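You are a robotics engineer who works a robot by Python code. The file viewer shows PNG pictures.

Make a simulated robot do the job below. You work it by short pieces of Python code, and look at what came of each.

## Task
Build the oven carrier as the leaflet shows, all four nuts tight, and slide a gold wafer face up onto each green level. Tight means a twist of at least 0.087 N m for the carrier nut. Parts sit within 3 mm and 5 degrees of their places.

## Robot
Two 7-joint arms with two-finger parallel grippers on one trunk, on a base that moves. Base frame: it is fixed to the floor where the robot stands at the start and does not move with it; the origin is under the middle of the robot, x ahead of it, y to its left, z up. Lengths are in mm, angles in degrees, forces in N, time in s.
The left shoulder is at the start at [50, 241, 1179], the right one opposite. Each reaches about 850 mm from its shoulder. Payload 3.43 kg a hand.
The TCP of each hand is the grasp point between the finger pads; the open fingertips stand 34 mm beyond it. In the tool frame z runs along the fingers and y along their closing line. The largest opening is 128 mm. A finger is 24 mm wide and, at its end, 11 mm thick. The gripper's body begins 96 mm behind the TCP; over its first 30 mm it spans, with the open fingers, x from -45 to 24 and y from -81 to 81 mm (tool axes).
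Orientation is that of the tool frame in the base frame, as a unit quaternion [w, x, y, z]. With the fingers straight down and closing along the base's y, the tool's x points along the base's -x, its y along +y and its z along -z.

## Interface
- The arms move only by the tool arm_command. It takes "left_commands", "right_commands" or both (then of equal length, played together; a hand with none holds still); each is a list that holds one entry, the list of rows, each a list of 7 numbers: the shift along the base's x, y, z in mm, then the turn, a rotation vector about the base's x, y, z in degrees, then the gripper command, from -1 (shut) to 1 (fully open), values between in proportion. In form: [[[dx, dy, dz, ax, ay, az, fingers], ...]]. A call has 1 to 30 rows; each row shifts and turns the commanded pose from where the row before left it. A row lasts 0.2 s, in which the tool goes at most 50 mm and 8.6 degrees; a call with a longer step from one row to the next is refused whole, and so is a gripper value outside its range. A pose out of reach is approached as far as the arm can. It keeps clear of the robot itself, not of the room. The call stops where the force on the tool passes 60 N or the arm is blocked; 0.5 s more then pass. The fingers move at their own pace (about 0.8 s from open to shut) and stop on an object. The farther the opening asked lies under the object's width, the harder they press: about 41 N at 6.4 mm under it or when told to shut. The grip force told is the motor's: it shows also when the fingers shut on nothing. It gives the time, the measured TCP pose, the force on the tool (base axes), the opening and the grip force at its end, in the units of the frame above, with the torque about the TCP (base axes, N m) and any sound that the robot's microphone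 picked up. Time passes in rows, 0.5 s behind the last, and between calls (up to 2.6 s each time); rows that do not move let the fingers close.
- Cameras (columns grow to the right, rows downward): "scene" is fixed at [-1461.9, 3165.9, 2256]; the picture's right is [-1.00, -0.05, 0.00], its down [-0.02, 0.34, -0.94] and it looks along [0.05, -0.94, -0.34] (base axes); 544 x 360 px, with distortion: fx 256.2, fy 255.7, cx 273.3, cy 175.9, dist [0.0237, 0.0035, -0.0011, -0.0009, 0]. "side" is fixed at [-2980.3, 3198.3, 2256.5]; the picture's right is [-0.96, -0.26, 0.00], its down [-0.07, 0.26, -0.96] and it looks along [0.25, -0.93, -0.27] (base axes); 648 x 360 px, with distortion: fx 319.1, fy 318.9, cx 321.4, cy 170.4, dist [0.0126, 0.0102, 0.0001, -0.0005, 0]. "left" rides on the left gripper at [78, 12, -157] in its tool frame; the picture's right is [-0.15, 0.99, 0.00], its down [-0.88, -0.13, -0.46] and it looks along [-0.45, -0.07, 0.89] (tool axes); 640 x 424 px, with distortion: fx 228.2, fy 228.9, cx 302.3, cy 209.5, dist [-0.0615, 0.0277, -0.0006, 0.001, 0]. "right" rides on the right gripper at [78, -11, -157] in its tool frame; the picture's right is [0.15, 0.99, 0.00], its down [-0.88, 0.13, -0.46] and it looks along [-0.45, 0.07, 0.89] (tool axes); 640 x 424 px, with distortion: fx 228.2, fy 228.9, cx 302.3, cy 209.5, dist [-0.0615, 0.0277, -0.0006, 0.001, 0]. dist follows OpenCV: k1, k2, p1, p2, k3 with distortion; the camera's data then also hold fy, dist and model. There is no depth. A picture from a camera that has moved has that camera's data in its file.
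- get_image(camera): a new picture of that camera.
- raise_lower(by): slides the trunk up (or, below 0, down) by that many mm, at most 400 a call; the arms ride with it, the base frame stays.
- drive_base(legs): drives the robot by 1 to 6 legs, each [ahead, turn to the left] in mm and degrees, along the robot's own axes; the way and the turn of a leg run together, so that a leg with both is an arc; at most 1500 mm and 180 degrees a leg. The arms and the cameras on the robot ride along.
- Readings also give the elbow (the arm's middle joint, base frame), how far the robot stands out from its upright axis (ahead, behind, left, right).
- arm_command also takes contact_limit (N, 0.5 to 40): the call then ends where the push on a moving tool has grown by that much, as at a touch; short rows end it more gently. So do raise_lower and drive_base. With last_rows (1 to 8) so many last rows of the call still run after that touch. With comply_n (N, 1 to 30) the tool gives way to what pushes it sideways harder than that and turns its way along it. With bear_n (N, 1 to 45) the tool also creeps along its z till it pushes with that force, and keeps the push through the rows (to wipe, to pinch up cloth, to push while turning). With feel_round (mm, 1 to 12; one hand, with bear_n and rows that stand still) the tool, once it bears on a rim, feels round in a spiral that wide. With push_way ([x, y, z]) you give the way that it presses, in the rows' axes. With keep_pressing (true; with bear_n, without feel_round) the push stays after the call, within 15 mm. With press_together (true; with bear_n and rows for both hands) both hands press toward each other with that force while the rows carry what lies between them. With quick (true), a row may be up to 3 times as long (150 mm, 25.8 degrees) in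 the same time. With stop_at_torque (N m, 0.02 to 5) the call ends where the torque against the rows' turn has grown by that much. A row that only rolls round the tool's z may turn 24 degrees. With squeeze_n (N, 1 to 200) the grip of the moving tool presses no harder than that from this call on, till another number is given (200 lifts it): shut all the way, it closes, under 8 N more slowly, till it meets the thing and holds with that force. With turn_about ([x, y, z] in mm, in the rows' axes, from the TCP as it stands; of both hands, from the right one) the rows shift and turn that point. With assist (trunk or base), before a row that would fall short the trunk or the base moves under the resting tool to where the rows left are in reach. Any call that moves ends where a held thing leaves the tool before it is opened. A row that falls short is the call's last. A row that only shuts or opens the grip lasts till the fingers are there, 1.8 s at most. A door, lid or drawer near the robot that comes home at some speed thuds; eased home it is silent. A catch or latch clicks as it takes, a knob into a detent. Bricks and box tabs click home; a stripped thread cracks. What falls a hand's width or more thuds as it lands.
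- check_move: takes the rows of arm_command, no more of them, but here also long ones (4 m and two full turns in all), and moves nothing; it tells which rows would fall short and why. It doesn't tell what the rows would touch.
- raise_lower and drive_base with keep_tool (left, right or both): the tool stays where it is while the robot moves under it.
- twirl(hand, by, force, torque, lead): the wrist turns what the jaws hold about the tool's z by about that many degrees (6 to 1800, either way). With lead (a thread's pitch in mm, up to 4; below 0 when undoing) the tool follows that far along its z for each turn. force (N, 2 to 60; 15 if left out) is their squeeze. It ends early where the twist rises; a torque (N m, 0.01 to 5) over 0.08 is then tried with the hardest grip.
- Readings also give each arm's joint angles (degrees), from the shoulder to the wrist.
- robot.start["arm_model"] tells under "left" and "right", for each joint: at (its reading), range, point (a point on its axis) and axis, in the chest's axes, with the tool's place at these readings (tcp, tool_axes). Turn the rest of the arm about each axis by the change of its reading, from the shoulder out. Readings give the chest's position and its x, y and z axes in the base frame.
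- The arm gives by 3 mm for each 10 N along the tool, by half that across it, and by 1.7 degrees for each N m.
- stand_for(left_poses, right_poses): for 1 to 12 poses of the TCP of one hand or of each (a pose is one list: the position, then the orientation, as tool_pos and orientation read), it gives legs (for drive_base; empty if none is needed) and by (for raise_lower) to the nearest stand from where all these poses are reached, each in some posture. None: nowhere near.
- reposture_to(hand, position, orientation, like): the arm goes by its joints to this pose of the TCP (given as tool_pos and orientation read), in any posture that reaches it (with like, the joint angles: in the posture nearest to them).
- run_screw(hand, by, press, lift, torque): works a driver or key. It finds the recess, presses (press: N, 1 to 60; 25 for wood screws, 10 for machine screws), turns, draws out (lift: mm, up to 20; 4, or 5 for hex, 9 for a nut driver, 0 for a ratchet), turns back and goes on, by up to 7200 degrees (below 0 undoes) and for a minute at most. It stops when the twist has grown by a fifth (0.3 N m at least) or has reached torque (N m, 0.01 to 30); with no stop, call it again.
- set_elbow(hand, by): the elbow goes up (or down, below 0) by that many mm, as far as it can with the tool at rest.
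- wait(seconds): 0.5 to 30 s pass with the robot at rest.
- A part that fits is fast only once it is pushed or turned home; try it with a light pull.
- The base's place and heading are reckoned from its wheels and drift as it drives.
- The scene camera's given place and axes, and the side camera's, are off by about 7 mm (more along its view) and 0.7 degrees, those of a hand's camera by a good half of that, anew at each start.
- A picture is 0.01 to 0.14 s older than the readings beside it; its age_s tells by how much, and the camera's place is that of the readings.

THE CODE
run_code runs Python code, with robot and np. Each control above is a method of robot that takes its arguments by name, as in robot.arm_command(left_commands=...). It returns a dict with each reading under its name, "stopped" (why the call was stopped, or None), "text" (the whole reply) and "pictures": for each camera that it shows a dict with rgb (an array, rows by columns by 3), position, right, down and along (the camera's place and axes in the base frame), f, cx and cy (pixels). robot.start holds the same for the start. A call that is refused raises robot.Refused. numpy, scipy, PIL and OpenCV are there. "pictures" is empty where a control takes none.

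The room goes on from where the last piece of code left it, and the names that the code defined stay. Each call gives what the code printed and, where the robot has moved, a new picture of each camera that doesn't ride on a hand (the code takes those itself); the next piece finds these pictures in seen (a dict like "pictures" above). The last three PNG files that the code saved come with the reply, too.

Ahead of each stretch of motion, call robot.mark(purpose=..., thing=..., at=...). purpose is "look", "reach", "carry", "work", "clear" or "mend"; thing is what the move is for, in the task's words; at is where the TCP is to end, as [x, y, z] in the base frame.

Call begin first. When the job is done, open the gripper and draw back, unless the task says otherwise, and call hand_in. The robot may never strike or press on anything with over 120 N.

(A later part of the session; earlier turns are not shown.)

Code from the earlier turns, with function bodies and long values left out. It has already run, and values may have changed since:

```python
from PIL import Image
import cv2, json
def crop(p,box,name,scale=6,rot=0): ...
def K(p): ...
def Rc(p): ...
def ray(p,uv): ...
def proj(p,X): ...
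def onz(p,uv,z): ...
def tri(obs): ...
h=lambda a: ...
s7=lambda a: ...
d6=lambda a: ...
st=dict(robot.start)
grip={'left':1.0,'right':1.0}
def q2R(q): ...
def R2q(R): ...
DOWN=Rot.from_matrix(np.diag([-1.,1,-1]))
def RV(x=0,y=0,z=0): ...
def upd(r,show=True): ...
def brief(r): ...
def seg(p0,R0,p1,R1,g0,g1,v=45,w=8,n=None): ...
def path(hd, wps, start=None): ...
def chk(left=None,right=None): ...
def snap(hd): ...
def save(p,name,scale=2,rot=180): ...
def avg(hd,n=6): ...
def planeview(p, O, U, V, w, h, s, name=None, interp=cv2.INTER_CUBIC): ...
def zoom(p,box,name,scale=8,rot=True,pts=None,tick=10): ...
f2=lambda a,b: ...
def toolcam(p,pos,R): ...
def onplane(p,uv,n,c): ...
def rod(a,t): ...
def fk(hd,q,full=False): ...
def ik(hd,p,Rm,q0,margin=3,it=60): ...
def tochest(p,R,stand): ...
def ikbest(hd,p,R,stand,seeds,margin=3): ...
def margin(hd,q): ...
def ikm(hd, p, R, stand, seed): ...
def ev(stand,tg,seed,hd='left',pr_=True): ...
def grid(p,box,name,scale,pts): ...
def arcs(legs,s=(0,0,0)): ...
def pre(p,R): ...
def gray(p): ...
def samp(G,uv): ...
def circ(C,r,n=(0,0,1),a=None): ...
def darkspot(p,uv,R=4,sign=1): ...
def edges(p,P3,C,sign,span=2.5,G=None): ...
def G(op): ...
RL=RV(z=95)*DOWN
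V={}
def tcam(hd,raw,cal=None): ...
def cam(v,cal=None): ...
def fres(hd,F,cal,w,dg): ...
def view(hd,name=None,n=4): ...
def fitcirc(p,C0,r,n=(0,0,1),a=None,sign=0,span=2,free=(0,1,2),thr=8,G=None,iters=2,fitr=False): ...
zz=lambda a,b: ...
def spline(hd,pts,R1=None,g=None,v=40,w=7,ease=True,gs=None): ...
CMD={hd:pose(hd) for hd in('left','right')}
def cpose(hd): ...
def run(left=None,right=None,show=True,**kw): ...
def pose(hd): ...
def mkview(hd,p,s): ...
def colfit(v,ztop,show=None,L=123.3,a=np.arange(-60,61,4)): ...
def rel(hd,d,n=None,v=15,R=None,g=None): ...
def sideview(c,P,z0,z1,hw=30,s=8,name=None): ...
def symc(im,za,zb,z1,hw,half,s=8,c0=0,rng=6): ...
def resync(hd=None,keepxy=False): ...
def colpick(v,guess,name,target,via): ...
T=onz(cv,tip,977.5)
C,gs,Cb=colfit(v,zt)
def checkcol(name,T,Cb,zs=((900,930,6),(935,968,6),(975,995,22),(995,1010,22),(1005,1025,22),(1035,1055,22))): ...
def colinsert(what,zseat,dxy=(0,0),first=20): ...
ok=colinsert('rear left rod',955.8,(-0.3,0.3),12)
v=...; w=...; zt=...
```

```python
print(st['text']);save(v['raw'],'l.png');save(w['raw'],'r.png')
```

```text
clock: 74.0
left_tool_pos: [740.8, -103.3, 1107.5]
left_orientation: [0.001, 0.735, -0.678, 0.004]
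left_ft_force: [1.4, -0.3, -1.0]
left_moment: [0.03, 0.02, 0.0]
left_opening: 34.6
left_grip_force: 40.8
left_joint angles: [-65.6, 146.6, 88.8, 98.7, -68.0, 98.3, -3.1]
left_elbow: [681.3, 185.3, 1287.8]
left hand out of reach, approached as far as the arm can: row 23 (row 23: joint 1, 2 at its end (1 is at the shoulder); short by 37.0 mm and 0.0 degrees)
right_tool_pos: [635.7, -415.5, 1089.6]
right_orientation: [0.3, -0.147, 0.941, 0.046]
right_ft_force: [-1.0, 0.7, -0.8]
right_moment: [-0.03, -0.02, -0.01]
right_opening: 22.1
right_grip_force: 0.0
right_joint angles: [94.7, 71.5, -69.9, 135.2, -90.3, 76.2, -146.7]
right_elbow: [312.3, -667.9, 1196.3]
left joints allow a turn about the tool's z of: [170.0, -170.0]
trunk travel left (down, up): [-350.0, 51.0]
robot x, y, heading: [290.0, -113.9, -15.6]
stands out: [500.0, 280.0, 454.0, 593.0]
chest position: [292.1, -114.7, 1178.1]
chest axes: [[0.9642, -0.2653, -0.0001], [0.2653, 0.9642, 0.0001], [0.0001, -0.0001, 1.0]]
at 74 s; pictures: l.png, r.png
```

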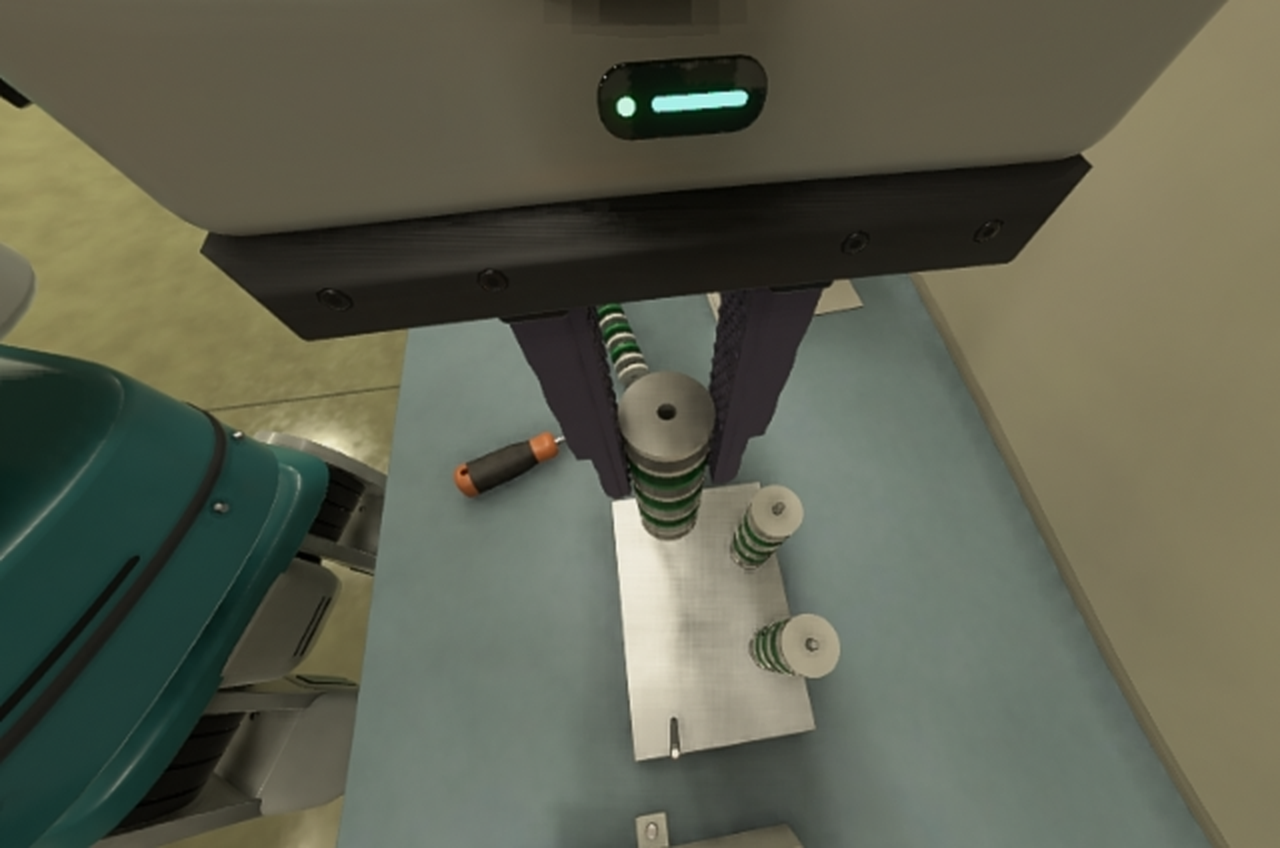

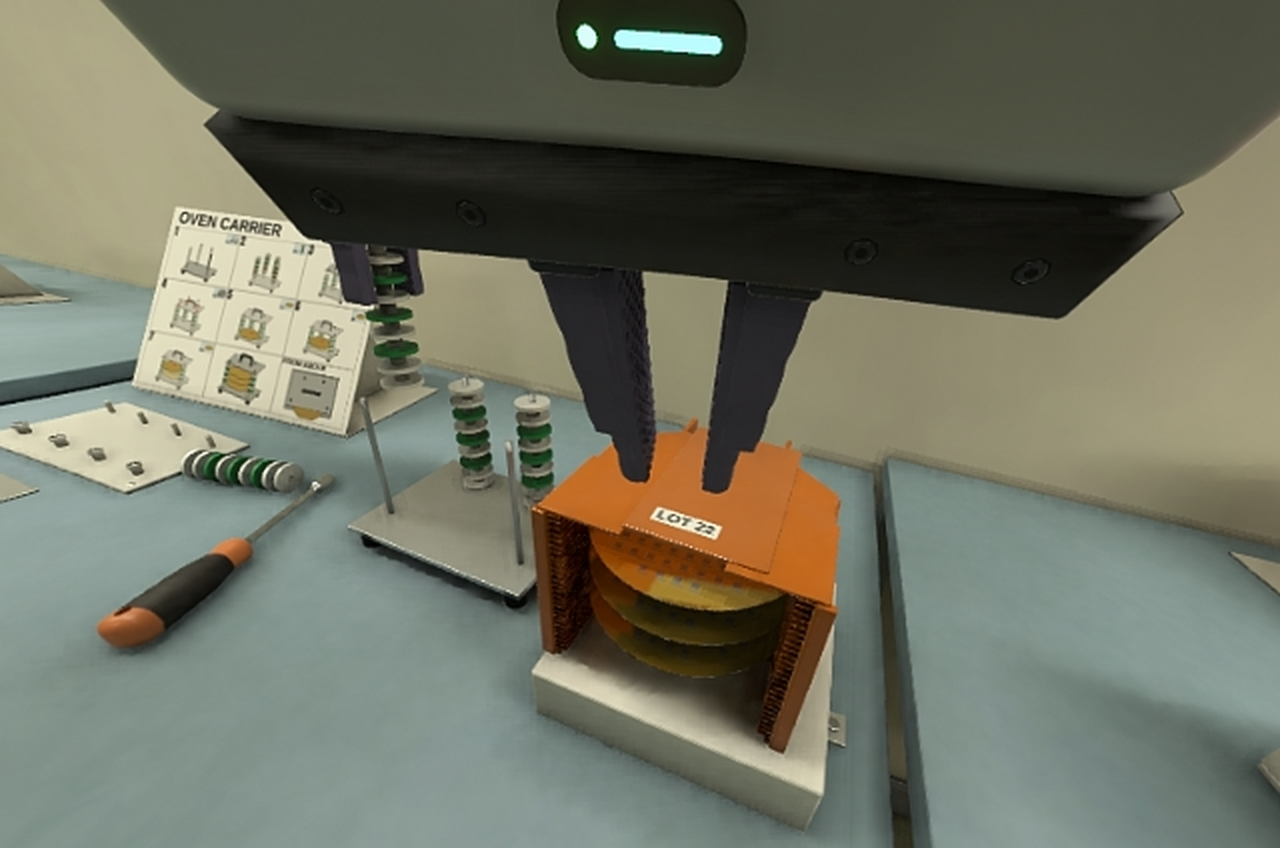

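```python
resync('left')
rows=path('left',[dict(p=[724,-43,1108]),dict(p=[725.4,-65,1093]),dict(p=[725.4,-65,953],v=20),dict(p=[725.4,-65,1030],v=40)])
chk(rows)
rows=path('left',[dict(p=[737.5,-229,1093]),dict(p=[737.5,-229,953],v=20)])
chk(rows)
```

```text
every row is in reach
left hand would fall short: row 1, 2, 3, 10 (row 1: joint 1, 2 at its end (1 is at the shoulder); short by 42.0 mm and 0.0 degrees; another posture of the arm reaches the last pose; with assist the robot looks for a place from which the rows are in reach)
at 74 s; pictures: scene, side
```

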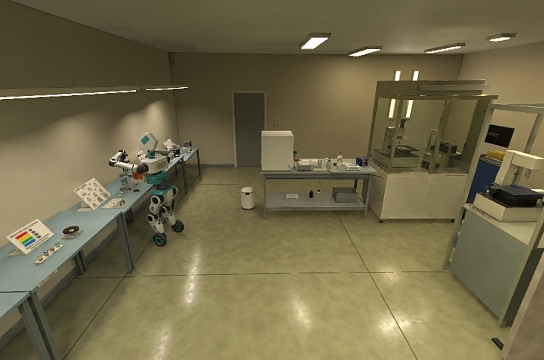

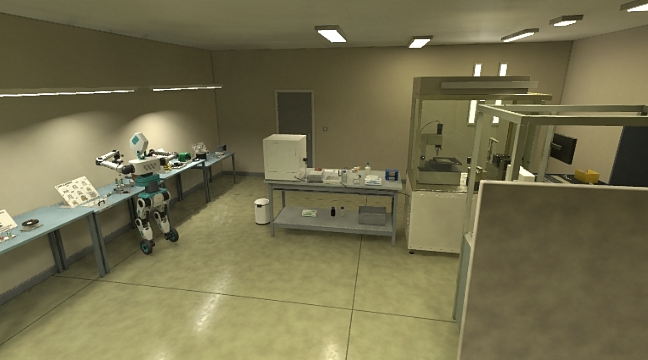

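```python
cv=cam(v)
FRt=onz(cv,darkspot(v['raw'],f2(674,753),2.5,-1),977.5);print('FR',FRt,'RLcol',fitcirc(cv,[814.5,-98.6,969],17.5,free=(0,1))[0],'RRcol',fitcirc(cv,[821,-182,969],17.5,free=(0,1))[0])
C,gs,Cb=colfit(v,zt)
B=v['pos']+v['R'].apply(Cb);print(B,'axis',v['R'].apply((Cb-C)/123.3)*57.3)
T=FRt+[726.4-738.1,-65.5+229.3,0];d=T-B;d[2]=983-B[2];print(T,d)
robot.mark(purpose='carry',thing='spacer column',at=(v['pos']+d).tolist())
rows=spline('left',[pose('left')[0]+[d[0]*.7,d[1]*.7,-3],pose('left')[0]+d],v=15)
run(rows)
v,w=checkcol('24',T,Cb);z2=zoom(v['raw'],(200,90,360,265),'b.png',6)
```

```text
FR [ 736.41 -228.11  977.5 ] RLcol [813.64 -98.6  969.  ] RRcol [ 820.35 -181.5   969.  ]
top [ -0.38   0.18 -13.6 ] 0.0710660998785323 31
green 2 [-0.62  0.27 20.22] 0.2041171300334634 31
green 4 [-0.58 -0.17 50.05] 0.19324888074808272 31
green 6 [-0.54  0.14 79.87] 0.12625661190698687 31
bottom [ -1.21   0.32 109.7 ] 0.08324454042918986 31
[ 740.88 -102.87  997.79] axis [  0.16  -0.02 -57.3 ]
[724.71 -64.31 977.5 ] [-16.16  38.57 -14.79]
t 75.5 stopped: None
  left [726.6, -65.1, 1093.6] err [ 1.96 -0.37  0.89] [-0.08 -0.08  0.  ] F [0.1, 0.4, -1.5] M [-0.02, -0.01, 0.0] op 34.6 gf 41.3
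right view [ 0.87 -0.49  0.  ] [np.float64(0.33), np.float64(0.5), np.float64(-3.33), np.float64(2.0), np.float64(2.33), np.float64(2.33)]
left view [726.84 -64.82 983.89] [ 1.   -0.06  0.  ] [np.float64(-0.83), np.float64(-0.17)]
at 76 s; pictures: scene, side, a.png, b.png
```

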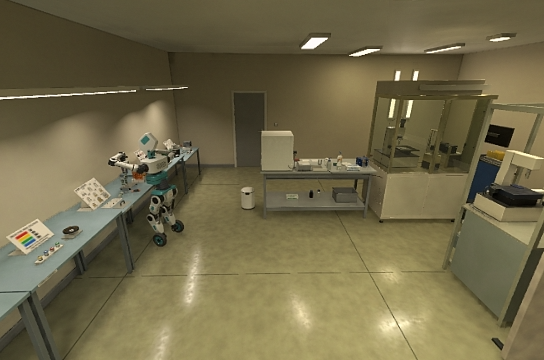

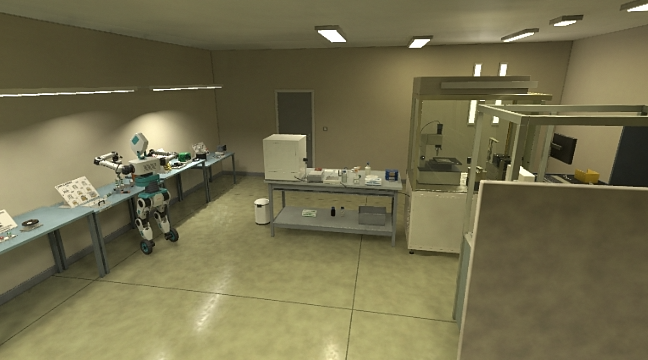

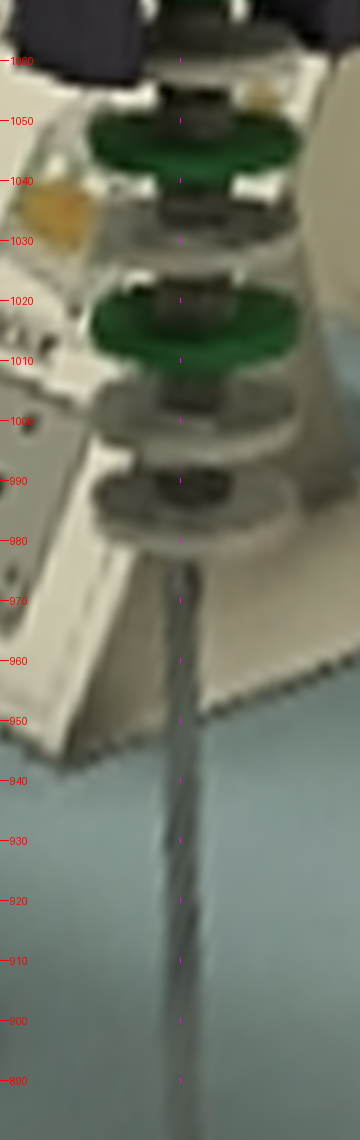

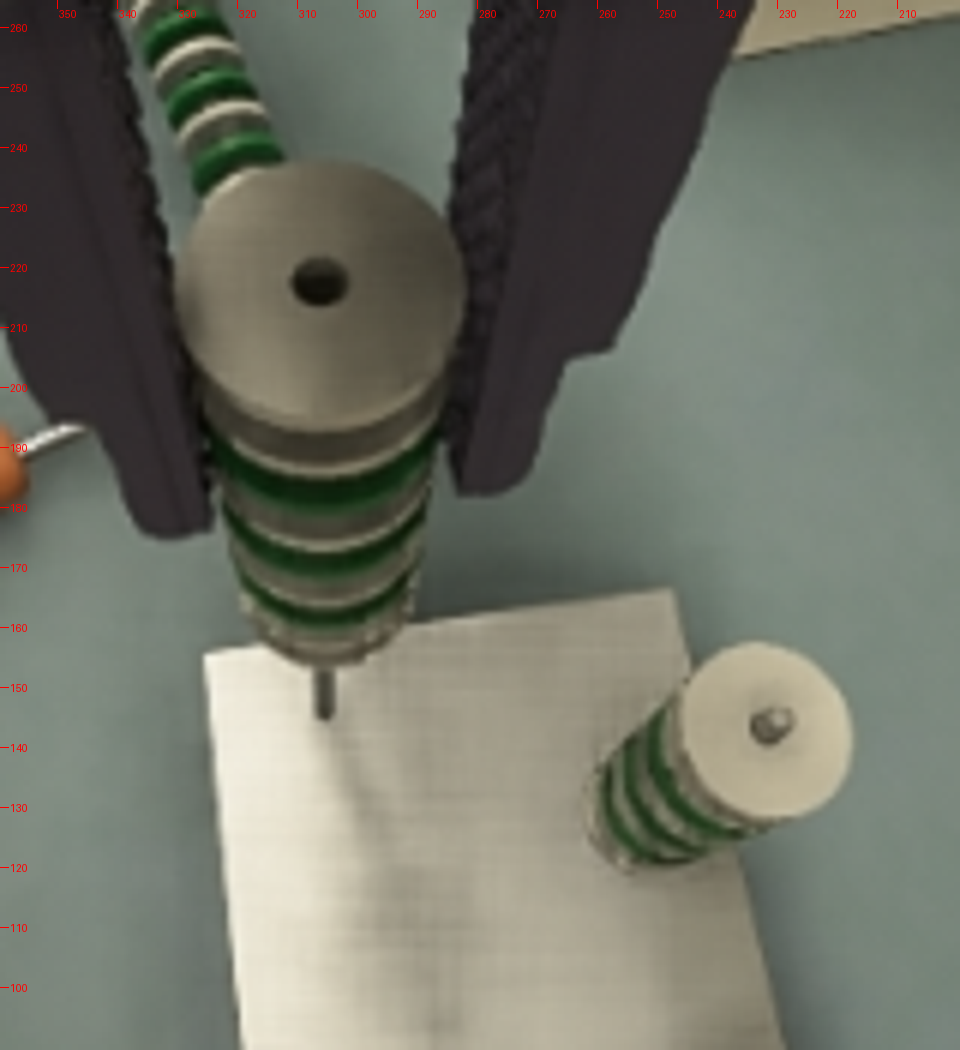

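```python
cv=cam(v);B=v['pos']+v['R'].apply(Cb)
RLc=fitcirc(cv,[814.5,-98.6,969],17.5,free=(0,1))[0];ft=onz(cv,z2(325,710),845)
print(B,'RL',RLc,'-> FL',RLc+[725.4-814.7,-65.0+98.6,0],'foot',ft)
```

```text
[726.84 -64.82 983.89] RL [814.32 -97.47 969.  ] -> FL [725.02 -63.87 969.  ] foot [726.3  -63.03 845.  ]
at 76 s; pictures: none, as the robot has not moved
```

```python
ok=colinsert('front left rod',955.2,(-1.2,1.5),22);print(ok,st['left_joint angles'])
if ok:
    p0,_=pose('left');robot.mark(purpose='clear',thing='spacer column',at=[725,-64,1025])
    run([[0,0,0,0,0,0,G(56)]])
v=view('left','l25');w=view('right','r25');z2=zoom(v['raw'],(200,90,360,265),'a.png',5);zoom(w['raw'],(340,110,560,290),'b.png',5)
```

```text
t 77.1 stopped: None
  left [725.5, -64.4, 1071.4] err [ 2.06 -1.17  0.69] [-0.08 -0.08  0.  ] F [0.2, -0.9, -0.6] M [0.01, -0.01, -0.02] op 34.6 gf 41.2
t 79.8 stopped: None
  left [726.3, -64.6, 958.9] err [ 2.86 -1.37  0.39] [-0.08  0.08 -0.  ] F [0.3, -0.6, -1.6] M [0.0, -0.01, -0.04] op 34.6 gf 41.1
t 81.3 stopped: stopped in row 5 (left hand): the force on the tool changed by as much as was asked; the commanded pose now lies on the row's line, as far along as the tool got
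  left [725.4, -63.9, 956.0] err [-0.9  0.7  6.1] [ 0.08 -0.08  0.  ] F [0.3, 0.7, -0.1] M [0.01, -0.01, -0.01] op 34.6 gf 41.0
   ["stopped in row 5 (left hand): the force on the tool changed by as much as was asked; the commanded pose now lies on the row's line, as far along as the tool got"]
True [-62.0, 141.7, 58.8, 115.0, -75.0, 69.4, -2.0]
t 82.0 stopped: None
  left [725.3, -63.9, 956.0] err [-0.1  0.   0. ] [0. 0. 0.] F [0.09, -0.16, 0.11] M [0.01, 0.0, -0.02] op 55.9 gf 0.1
at 82 s; pictures: scene, side, a.png, b.png
```

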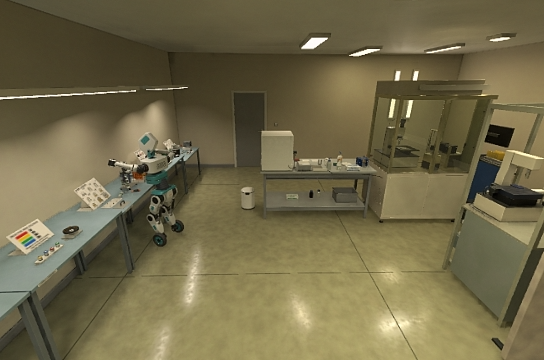

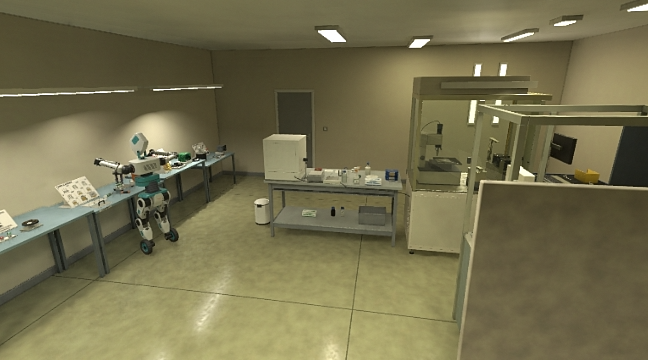

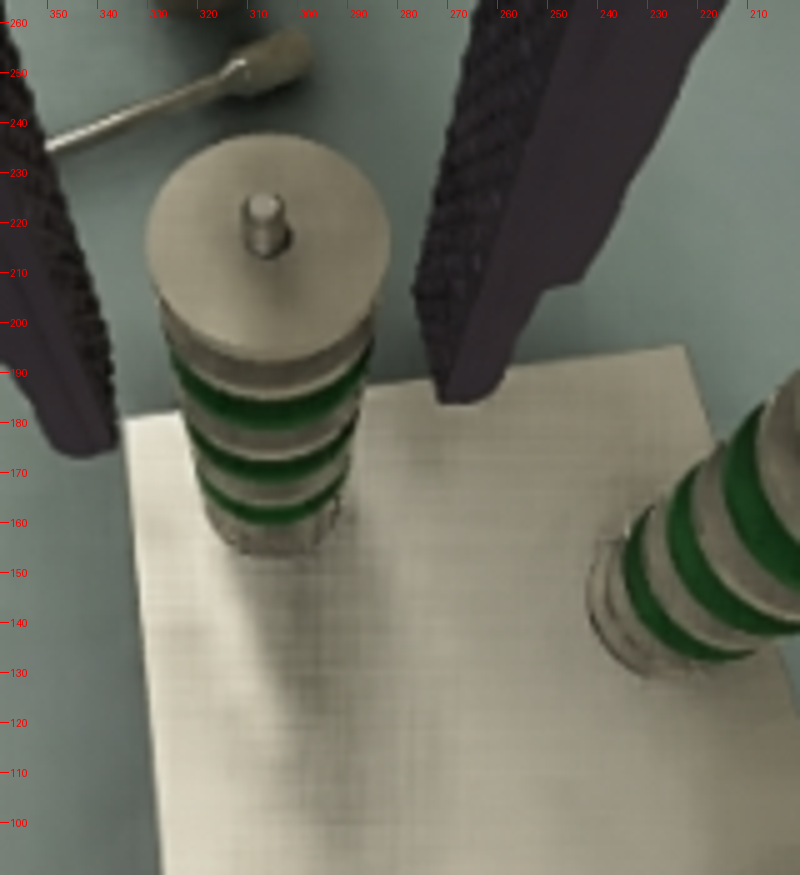

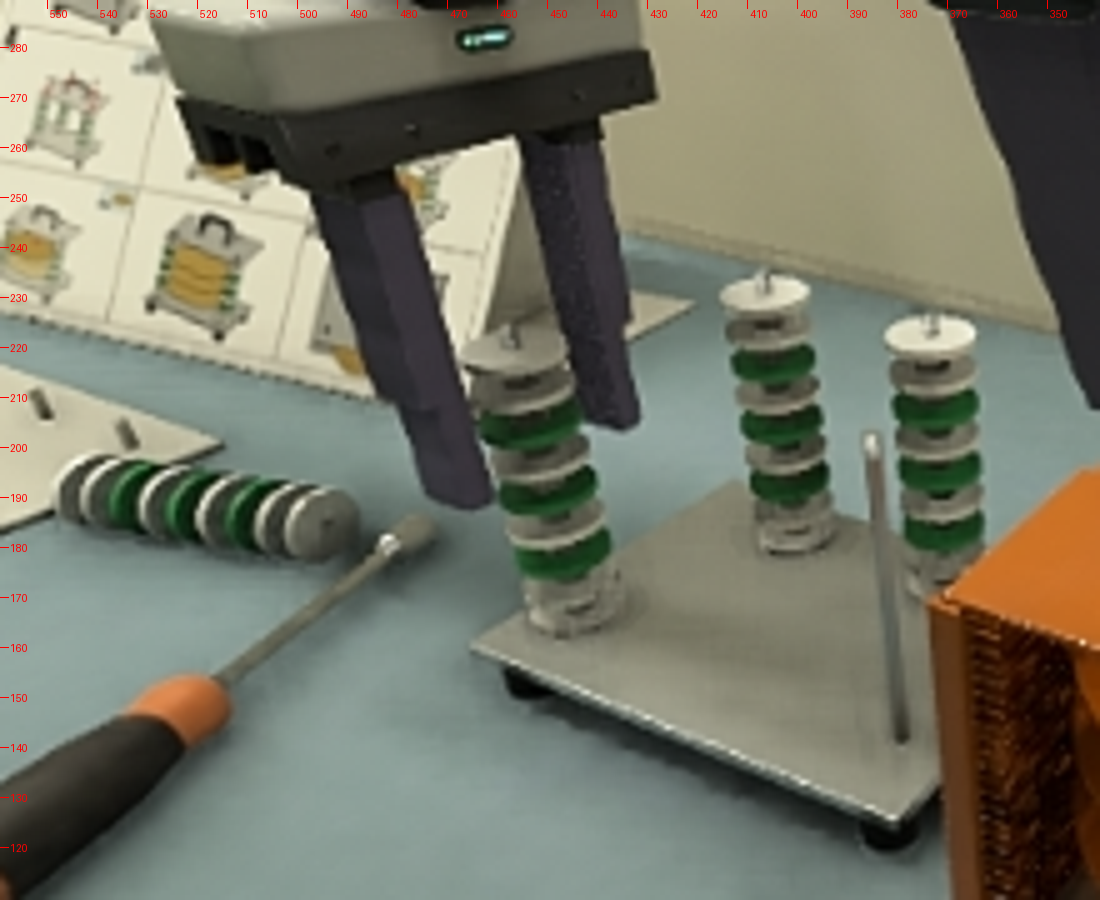

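```python
ST=(292.1,-114.4,-15.4,1179.5)
hd_u=np.degrees(np.arctan2(B[1]*0+(101.05-217.7),714.53-678.95));print(hd_u)
uc=np.array([np.cos(np.radians(hd_u)),np.sin(np.radians(hd_u)),0]);A0=np.array([678.95,217.7,838.5])
Rp=RV(z=hd_u+180)*RV(y=45)*DOWN;print(Rp.as_matrix().T)
mid=A0+uc*(17+7.5)       # between flanges 2 and 3
Pg=mid-Rp.apply([0,0,24]);print(Pg)
def rowsim(hd,rows,q,start=None):
    p,R=pose(hd) if start is None else start;out=[]
    for w in rows:
        p=p+w[:3];R=RV(*w[3:6])*R;pc,Rm=tochest(p,R,ST);q,e=ik(hd,pc,Rm,q);out.append((p,q,e))
    return out
for nm,p,R in[('pick',Pg,Rp),('hover',Pg+[0,0,80],Rp)]+[('place %d'%ph,[725,-225,z],RV(z=ph)*RV(y=-45)*DOWN) for ph in(-30,-10,10) for z in(1100,960)]:
    q,e=ikm('left',p,R,ST,[90,60,-80,100,-70,70,-60]);print(nm,p,q,round(e,1))
print(st['left_joint angles'])
```

```text
-73.03750771252611
[[ 0.21 -0.68  0.71]
 [-0.96 -0.29  0.  ]
 [ 0.21 -0.68 -0.71]]
[681.15 210.5  855.47]
pick [681.15 210.5  855.47] [  56.9   109.63  -99.29  109.88  -27.99   40.66 -106.48] 0.0
hover [681.15 210.5  935.47] [ 63.44 118.55 -90.4  115.84 -36.35  51.05 -90.82] 0.0
place -30 [725, -225, 1100] [ 109.84   23.88  -89.52  125.5  -115.37   85.    -89.98] 0.0
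place -30 [725, -225, 960] [ 105.13   17.83 -114.46  127.19 -137.23   74.23  -71.28] 0.0
place -10 [725, -225, 1100] [ 126.19   10.49 -102.86  117.7  -103.15   85.    -67.07] 0.0
place -10 [725, -225, 960] [ 107.55    5.15 -114.25  119.29 -124.85   85.9   -53.82] 0.0
place 10 [725, -225, 1100] [ 133.16   -1.84 -109.41  105.59  -88.97   87.85  -54.47] 0.0
place 10 [725, -225, 960] [ 110.72   -5.8  -115.84  107.09 -109.     90.72  -41.11] 0.0
[-62.0, 141.7, 58.8, 115.0, -75.0, 69.4, -2.0]
at 82 s; pictures: none, as the robot has not moved
```

```python
def multi(hd,segs):
    sv=CMD[hd];g0=grip[hd];rows=[]
    for f in segs:
        rs=f();rows+=rs;p,R=CMD[hd]
        for w in rs: p=p+w[:3];R=RV(*w[3:6])*R
        CMD[hd]=(p,R);grip[hd]=rs[-1][6]
    CMD[hd]=sv;grip[hd]=g0;return rows
p0,_=pose('left')
rows=multi('left',[lambda:[[0,0,20,0,0,0,G(56)],[0,0,35,0,0,0,G(56)]],lambda:spline('left',[p0+[-2,20,80],[705,90,1010],Pg+[0,0,62]],R1=Rp,g=G(62),v=36,w=6)])
r=chk(rows)
if 'every row' in r['text']:
    robot.mark(purpose='mend',thing='fallen spacer column',at=(Pg+[0,0,62]).tolist())
    run(rows);print(st['left_joint angles'])
    v=view('left','l26');save(v['raw'],'l.png');z1=zoom(v['raw'],(250,90,370,230),'a.png',8)
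```

```text
every row is in reach
t 85.3 stopped: None
  left [680.9, 209.1, 917.3] err [-0.25 -1.4  -0.17] [ 0.18  0.1  -0.  ] F [0.6, -0.5, 0.4] M [0.01, -0.01, 0.01] op 61.3 gf 0.1
[-46.6, 47.3, 55.4, 115.1, -73.9, 84.0, -66.8]
at 85 s; pictures: scene, side, l.png, a.png
```

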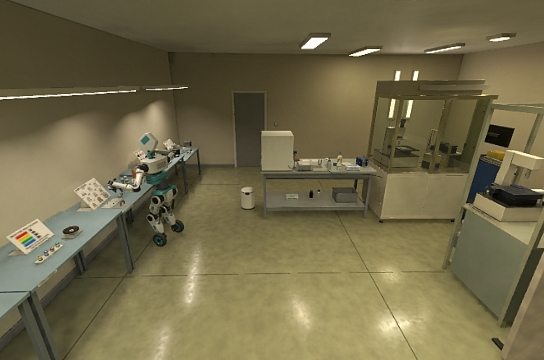

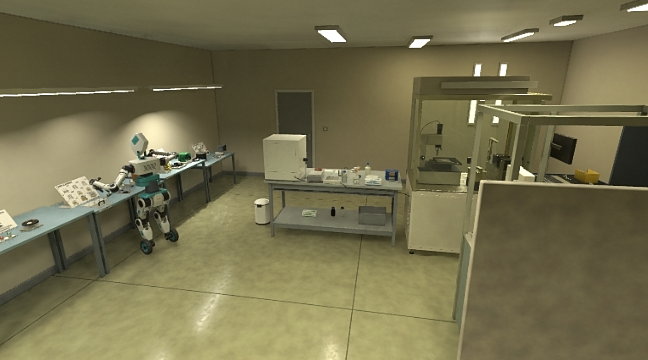

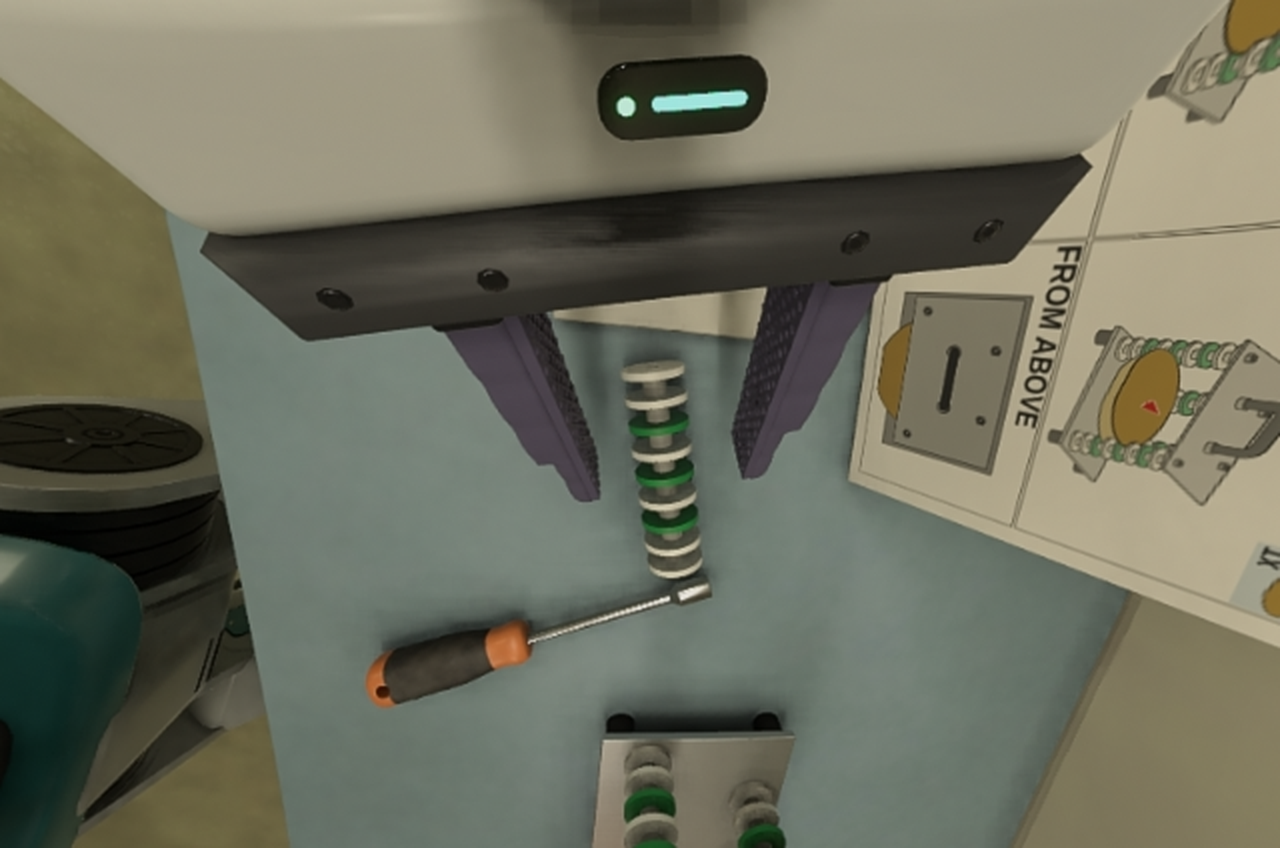

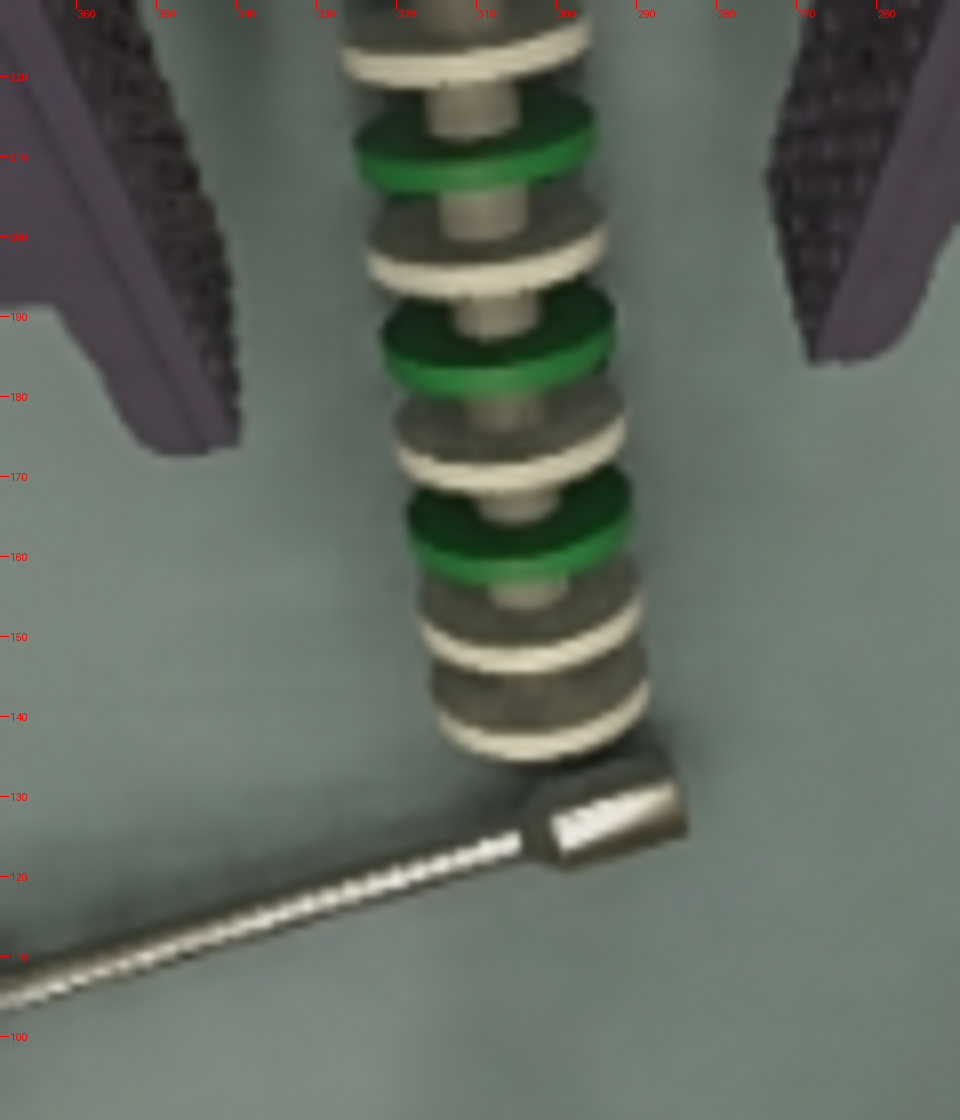

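```python
from scipy.optimize import minimize
def rays(p,box,ss=3):
    x0,y0,x1,y1=box;u,v_=np.meshgrid(np.arange(x0*ss,x1*ss)/ss-.5+.5/ss,np.arange(y0*ss,y1*ss)/ss-.5+.5/ss)
    n=cv2.undistortPointsIter(np.stack([u,v_],-1).reshape(-1,1,2),K(p),np.array(p['dist'],float),None,None,(3,30,1e-9))[:,0]
    d=np.c_[n,np.ones(len(n))]@Rc(p).T;return d/np.linalg.norm(d,axis=1)[:,None],u.shape
def cylhit(o,d,E,u,r,segs):
    oc=o-E;du=d@u;ou=oc@u;dp=d-du[:,None]*u;op=oc-ou*u
    a=(dp*dp).sum(1);b=dp@op;c=op@op-r*r;D=b*b-a*c;ok=D>0;sq=np.sqrt(np.where(ok,D,0));t0=(-b-sq)/a;t1=(-b+sq)/a;out=[]
    for s0_,s1_ in segs:
        ta=(s0_-ou)/du;tb=(s1_-ou)/du;lo=np.maximum(t0,np.minimum(ta,tb));hi=np.minimum(t1,np.maximum(ta,tb));out.append(np.where(ok&(lo<hi),lo,np.inf))
    return out
PITCH=14.92;FT=4.0
def greenmask(o,d,shape,E,u,ss=3,pitch=None):
    pitch=PITCH if pitch is None else pitch
    T=cylhit(o,d,E,u,17.5,[(k*pitch,k*pitch+FT) for k in range(9)])+cylhit(o,d,E,u,6.25,[(0.1,8*pitch+3.9)])
    T=np.array(T);k=T.argmin(0);m=(np.isin(k,(2,4,6))&np.isfinite(T.min(0))).reshape(shape).astype(np.float32)
    return cv2.GaussianBlur(cv2.resize(m,(shape[1]//ss,shape[0]//ss),interpolation=cv2.INTER_AREA),(0,0),.6)
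def greenobs(rgb):
    f=rgb.astype(float);g=(f[...,1]-(f[...,0]+f[...,2])/2)/(f.sum(2)/3+12);return np.clip((g-.15)/.45,0,1)
def colpose(obs,E,u,free=(0,1,2,3,4),show=None,pitch=False):
    u=np.array(u,float);u/=np.linalg.norm(u);a=np.cross(u,[0,0,1.]) if abs(u[2])<.9 else np.cross(u,[0,1.,0]);a/=np.linalg.norm(a);b=np.cross(u,a);D=[]
    for p,mask in obs:
        uv=proj(p,np.vstack([circ(E+u*s,22,u) for s in(25,100)]));box=[int(uv[:,0].min())-3,int(uv[:,1].min())-3,int(uv[:,0].max())+4,int(uv[:,1].max())+4]
        d,sh=rays(p,box,4);sl=(slice(box[1],box[3]),slice(box[0],box[2]));D.append((p,d,sh,greenobs(p['rgb'][sl]),1 if mask is None else mask[sl]))
    def un(x):
        y=np.zeros(6);y[list(free)]=x;uu=u+(a*y[3]+b*y[4])/57.3;uu/=np.linalg.norm(uu);return E+u*62+y[:3]-uu*62,uu,PITCH+y[5]*.2
    def f(x):
        e,uu,pt=un(x);return np.concatenate([((greenmask(p['position'],d,sh,e,uu,4,pt)-g)*m).ravel() for p,d,sh,g,m in D])
    x=np.zeros(len(free))
    for it in range(8):
        r=f(x);J=np.stack([(f(x+.5*e)-f(x-.5*e)) for e in np.eye(len(x))],1);dx=-np.linalg.solve(J.T@J+1e-2*np.eye(len(x)),J.T@r);x+=np.clip(dx,-3,3)
    e,uu,pt=un(x)
    if show:
        ims=[np.dstack([g,greenmask(p['position'],d,sh,e,uu,4,pt),g*0+(1-np.asarray(m))*.5]) for p,d,sh,g,m in D];H=max(i.shape[0] for i in ims)
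        im=np.hstack([np.pad(i,((0,H-i.shape[0]),(0,2),(0,0))) for i in ims]);Image.fromarray((im[::-1,::-1]*255).astype(np.uint8)).resize((im.shape[1]*8,H*8),Image.NEAREST).save(show)
    return e,uu,pt
print(colpose([(cam(V['l26']),None)],A0,uc,show='a.png'))
print(colpose([(cam(V['l8']),None)],A0,uc))
print(colpose([(cam(V['l8']),None),(cam(V['l26']),None)],A0,uc,free=(0,1,2,3,4,5),show='b.png'))
```

```text
(array([679.9 , 214.44, 823.86]), array([ 0.29, -0.95,  0.07]), np.float64(14.92))
(array([678.8 , 218.35, 840.48]), array([ 0.29, -0.96,  0.  ]), np.float64(14.92))
(array([678.28, 218.42, 835.02]), array([ 0.29, -0.96,  0.01]), np.float64(14.994040329149469))
at 85 s; pictures: a.png, b.png
```

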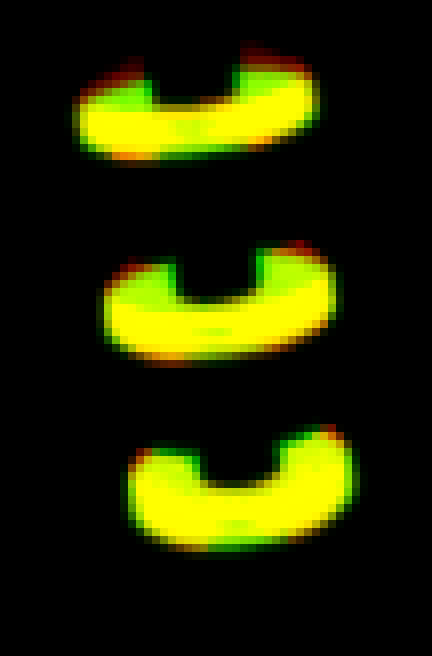

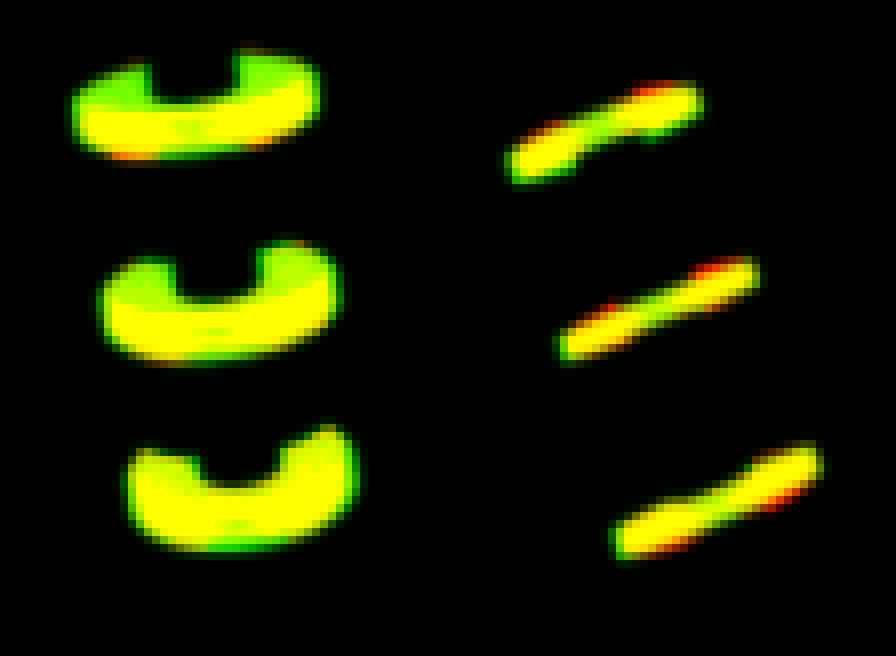

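```python
PITCH=15.0
E,u_,_=colpose([(cam(v),None)],np.array([678.5,218,837.]),uc,free=(0,1,3));print(E,u_,np.degrees(np.arctan2(u_[1],u_[0])))
mid=E+u_*24.5;Pg=mid-Rp.apply([0,0,23]);d=Pg-v['pos'];print(Pg,d)
robot.mark(purpose='mend',thing='fallen spacer column',at=Pg.tolist())
run(rel('left',[d[0],d[1],-50],v=17))
r=run([[0,0,-3,0,0,0,G(62)]]*7+[[0,0,2.5,0,0,0,G(62)]],contact_limit=3,last_rows=1)
v=view('left','l27');z1=zoom(v['raw'],(250,100,370,260),'a.png',7)
```

```text
[678.   218.97 837.  ] [ 0.29 -0.96  0.  ] -73.03342761228316
[680.4  211.09 853.26] [ -0.5    1.99 -64.04]
t 86.3 stopped: None
  left [680.0, 210.7, 866.3] err [-0.65 -1.79 -1.17] [ 0.16  0.25 -0.06] F [-0.7, 0.6, 0.0] M [-0.01, -0.02, 0.01] op 61.3 gf 0.1
t 88.8 stopped: None
  left [679.7, 212.9, 854.0] err [-0.95  0.41  5.03] [ 0.1   0.16 -0.04] F [0.5, -0.1, -0.1] M [0.01, 0.02, 0.01] op 61.3 gf 0.2
   ['a touch in row 7; it went on from row 8']
at 89 s; pictures: scene, side, a.png
```

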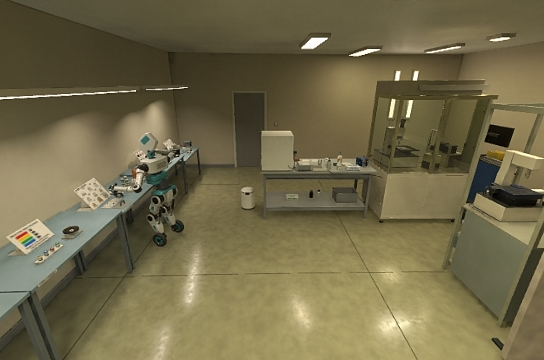

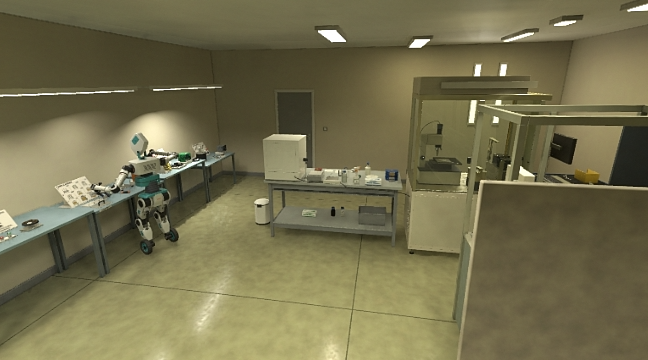

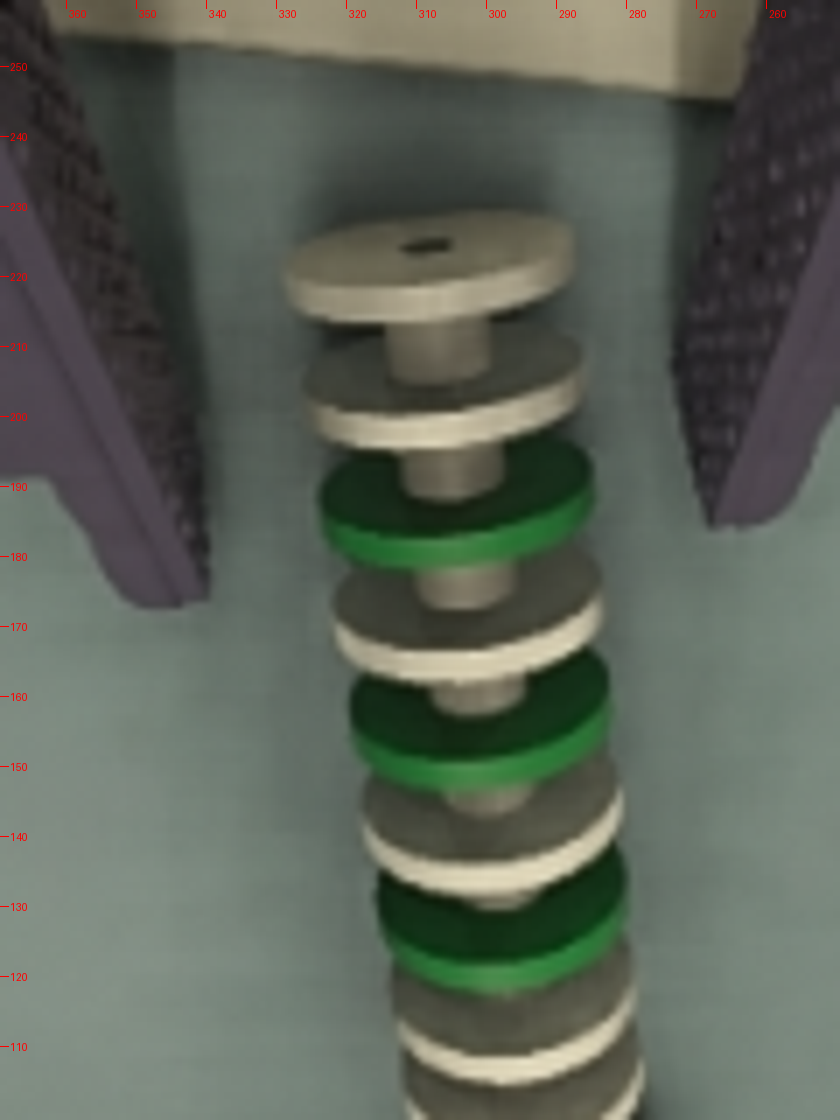

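```python
resync('left')
E,u_,_=colpose([(cam(v),None)],np.array([678.,218.9,837.]),uc,free=(0,1,3));print(E,u_)
Ri=v['R'].inv()
for k in range(4): print(k,Ri.apply(E+u_*(2+15*k)-v['pos']))
Et=Ri.apply(E-v['pos']);ut=Ri.apply(u_);print(Et,ut)
run([[0,0,0,0,0,0,-1]])
v=view('left','l28');z1=zoom(v['raw'],(250,80,370,260),'a.png',6)
PH=-20
Rq=RV(z=PH)*RV(y=-45)*DOWN
FR=np.array([737.2,-228.6,977.5])
Bt=Et+ut*124
hov=FR+[0,0,20]-Rq.apply(Bt)+RV(z=PH).apply([-6,0,0]);print(hov)
p0,R0=pose('left')
rows=multi('left',[lambda:[[0,0,4,0,0,0,-1],[0,0,10,0,0,0,-1],[0,0,18,0,0,0,-1]],lambda:spline('left',[p0+[0,-3,90],[690,150,1060],[705,-20,1118],[715,-150,1112],hov],R1=Rq,v=36,w=6.5)])
print(len(rows));r=chk(rows)
p,R=pose('left')
for w in rows:
    p=p+w[:3];R=RV(*w[3:6])*R;print(p,p+R.apply(Bt),p+R.apply([85,12,-157]))
```

```text
[677.3  221.24 837.  ] [ 0.29 -0.96  0.  ]
0 [-16.73  -0.17   7.34]
1 [-6.09 -0.19 17.92]
2 [ 4.54 -0.21 28.5 ]
3 [15.17 -0.23 39.08]
[-18.14  -0.17   5.93] [ 0.71 -0.    0.71]
t 89.8 stopped: None
  left [679.7, 212.9, 854.0] err [0. 0. 0.] [-0.  0. -0.] F [0.04, 0.01, 0.19] M [-0.04, -0.01, 0.0] op 32.3 gf 41.2
[ 715.97 -220.5  1112.86]
28
left hand would fall short: row 25, 26, 27, 28 (row 25: joint 2 at its end (1 is at the shoulder); short by 27.0 mm and 6.0 degrees; another posture of the arm reaches the last pose; with assist the robot looks for a place from which the rows are in reach)
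[679.7 212.9 858. ] [713.57 102.67 841.  ] [ 653.88  257.83 1029.27]
[679.7 212.9 868. ] [713.57 102.67 851.  ] [ 653.88  257.83 1039.27]
[679.7 212.9 886. ] [713.57 102.67 869.  ] [ 653.88  257.83 1057.27]
[679.7  212.74 898.3 ] [710.15 101.85 879.21] [ 650.46  253.96 1069.95]
[679.7  211.57 922.88] [703.44  99.91 899.27] [ 643.23  245.75 1094.69]
[679.71 209.54 947.4 ] [696.99  97.85 918.87] [ 635.53  237.23 1118.57]
[680.51 204.35 971.41] [691.63  93.34 937.61] [ 628.24  226.16 1141.14]
[682.12 195.8  994.41] [687.48  86.21 955.06] [ 621.48  212.42 1161.93]
[ 684.23  184.77 1016.29] [684.28  77.3  971.16] [ 615.01  196.95 1180.85]
[ 686.65  171.45 1036.82] [681.91  66.77 985.75] [ 608.76  179.98 1197.69]
[ 689.24  155.41 1055.26] [680.28  54.18 998.17] [ 602.69  161.14 1211.77]
[ 691.7   135.93 1070.03] [ 679.13   38.75 1006.89] [ 596.58  139.72 1221.54]
[ 693.88  114.65 1082.18] [ 678.35   22.1  1013.04] [ 590.39  117.41 1228.13]
[ 695.9    92.41 1092.49] [ 678.11    4.98 1017.47] [ 584.34   95.03 1232.37]
[ 697.84   69.49 1101.21] [ 678.51  -12.36 1020.49] [ 578.6    72.87 1234.58]
[ 699.74   46.02 1108.35] [ 679.61  -29.85 1022.18] [ 573.28   51.07 1234.86]
[ 701.63   22.1  1113.79] [ 681.44  -47.48 1022.47] [ 568.53   29.7  1233.13]
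[ 703.56   -2.18 1117.17] [ 684.05  -65.23 1021.09] [ 564.43    8.81 1229.15]
[ 705.56  -26.68 1117.95] [ 687.47  -83.01 1017.52] [ 561.11  -11.48 1222.45]
[ 707.81  -51.17 1117.11] [ 691.86 -100.68 1012.79] [ 558.79  -31.   1214.09]
[ 710.13  -75.62 1115.61] [ 697.02 -118.3  1007.94] [ 557.37  -49.78 1205.13]
[ 712.27 -100.08 1113.95] [ 702.65 -135.98 1003.47] [ 556.61  -67.92 1196.14]
[ 713.97 -124.59 1112.59] [ 708.48 -153.85  999.89] [ 556.31  -85.54 1187.67]
[ 714.98 -149.16 1112.  ] [ 714.2 -172.   997.7] [ 556.23 -102.74 1180.27]
[ 715.48 -173.76 1112.05] [ 719.92 -190.45  996.77] [ 556.56 -119.55 1173.89]
[ 715.85 -198.36 1112.32] [ 725.98 -209.26  996.71] [ 557.68 -136.05 1168.17]
[ 715.95 -213.12 1112.64] [ 729.69 -220.75  997.14] [ 558.69 -145.83 1165.15]
[ 715.97 -220.5  1112.86] [ 731.56 -226.55  997.5 ] [ 559.27 -150.7  1163.77]
at 90 s; pictures: scene, side, a.png
```

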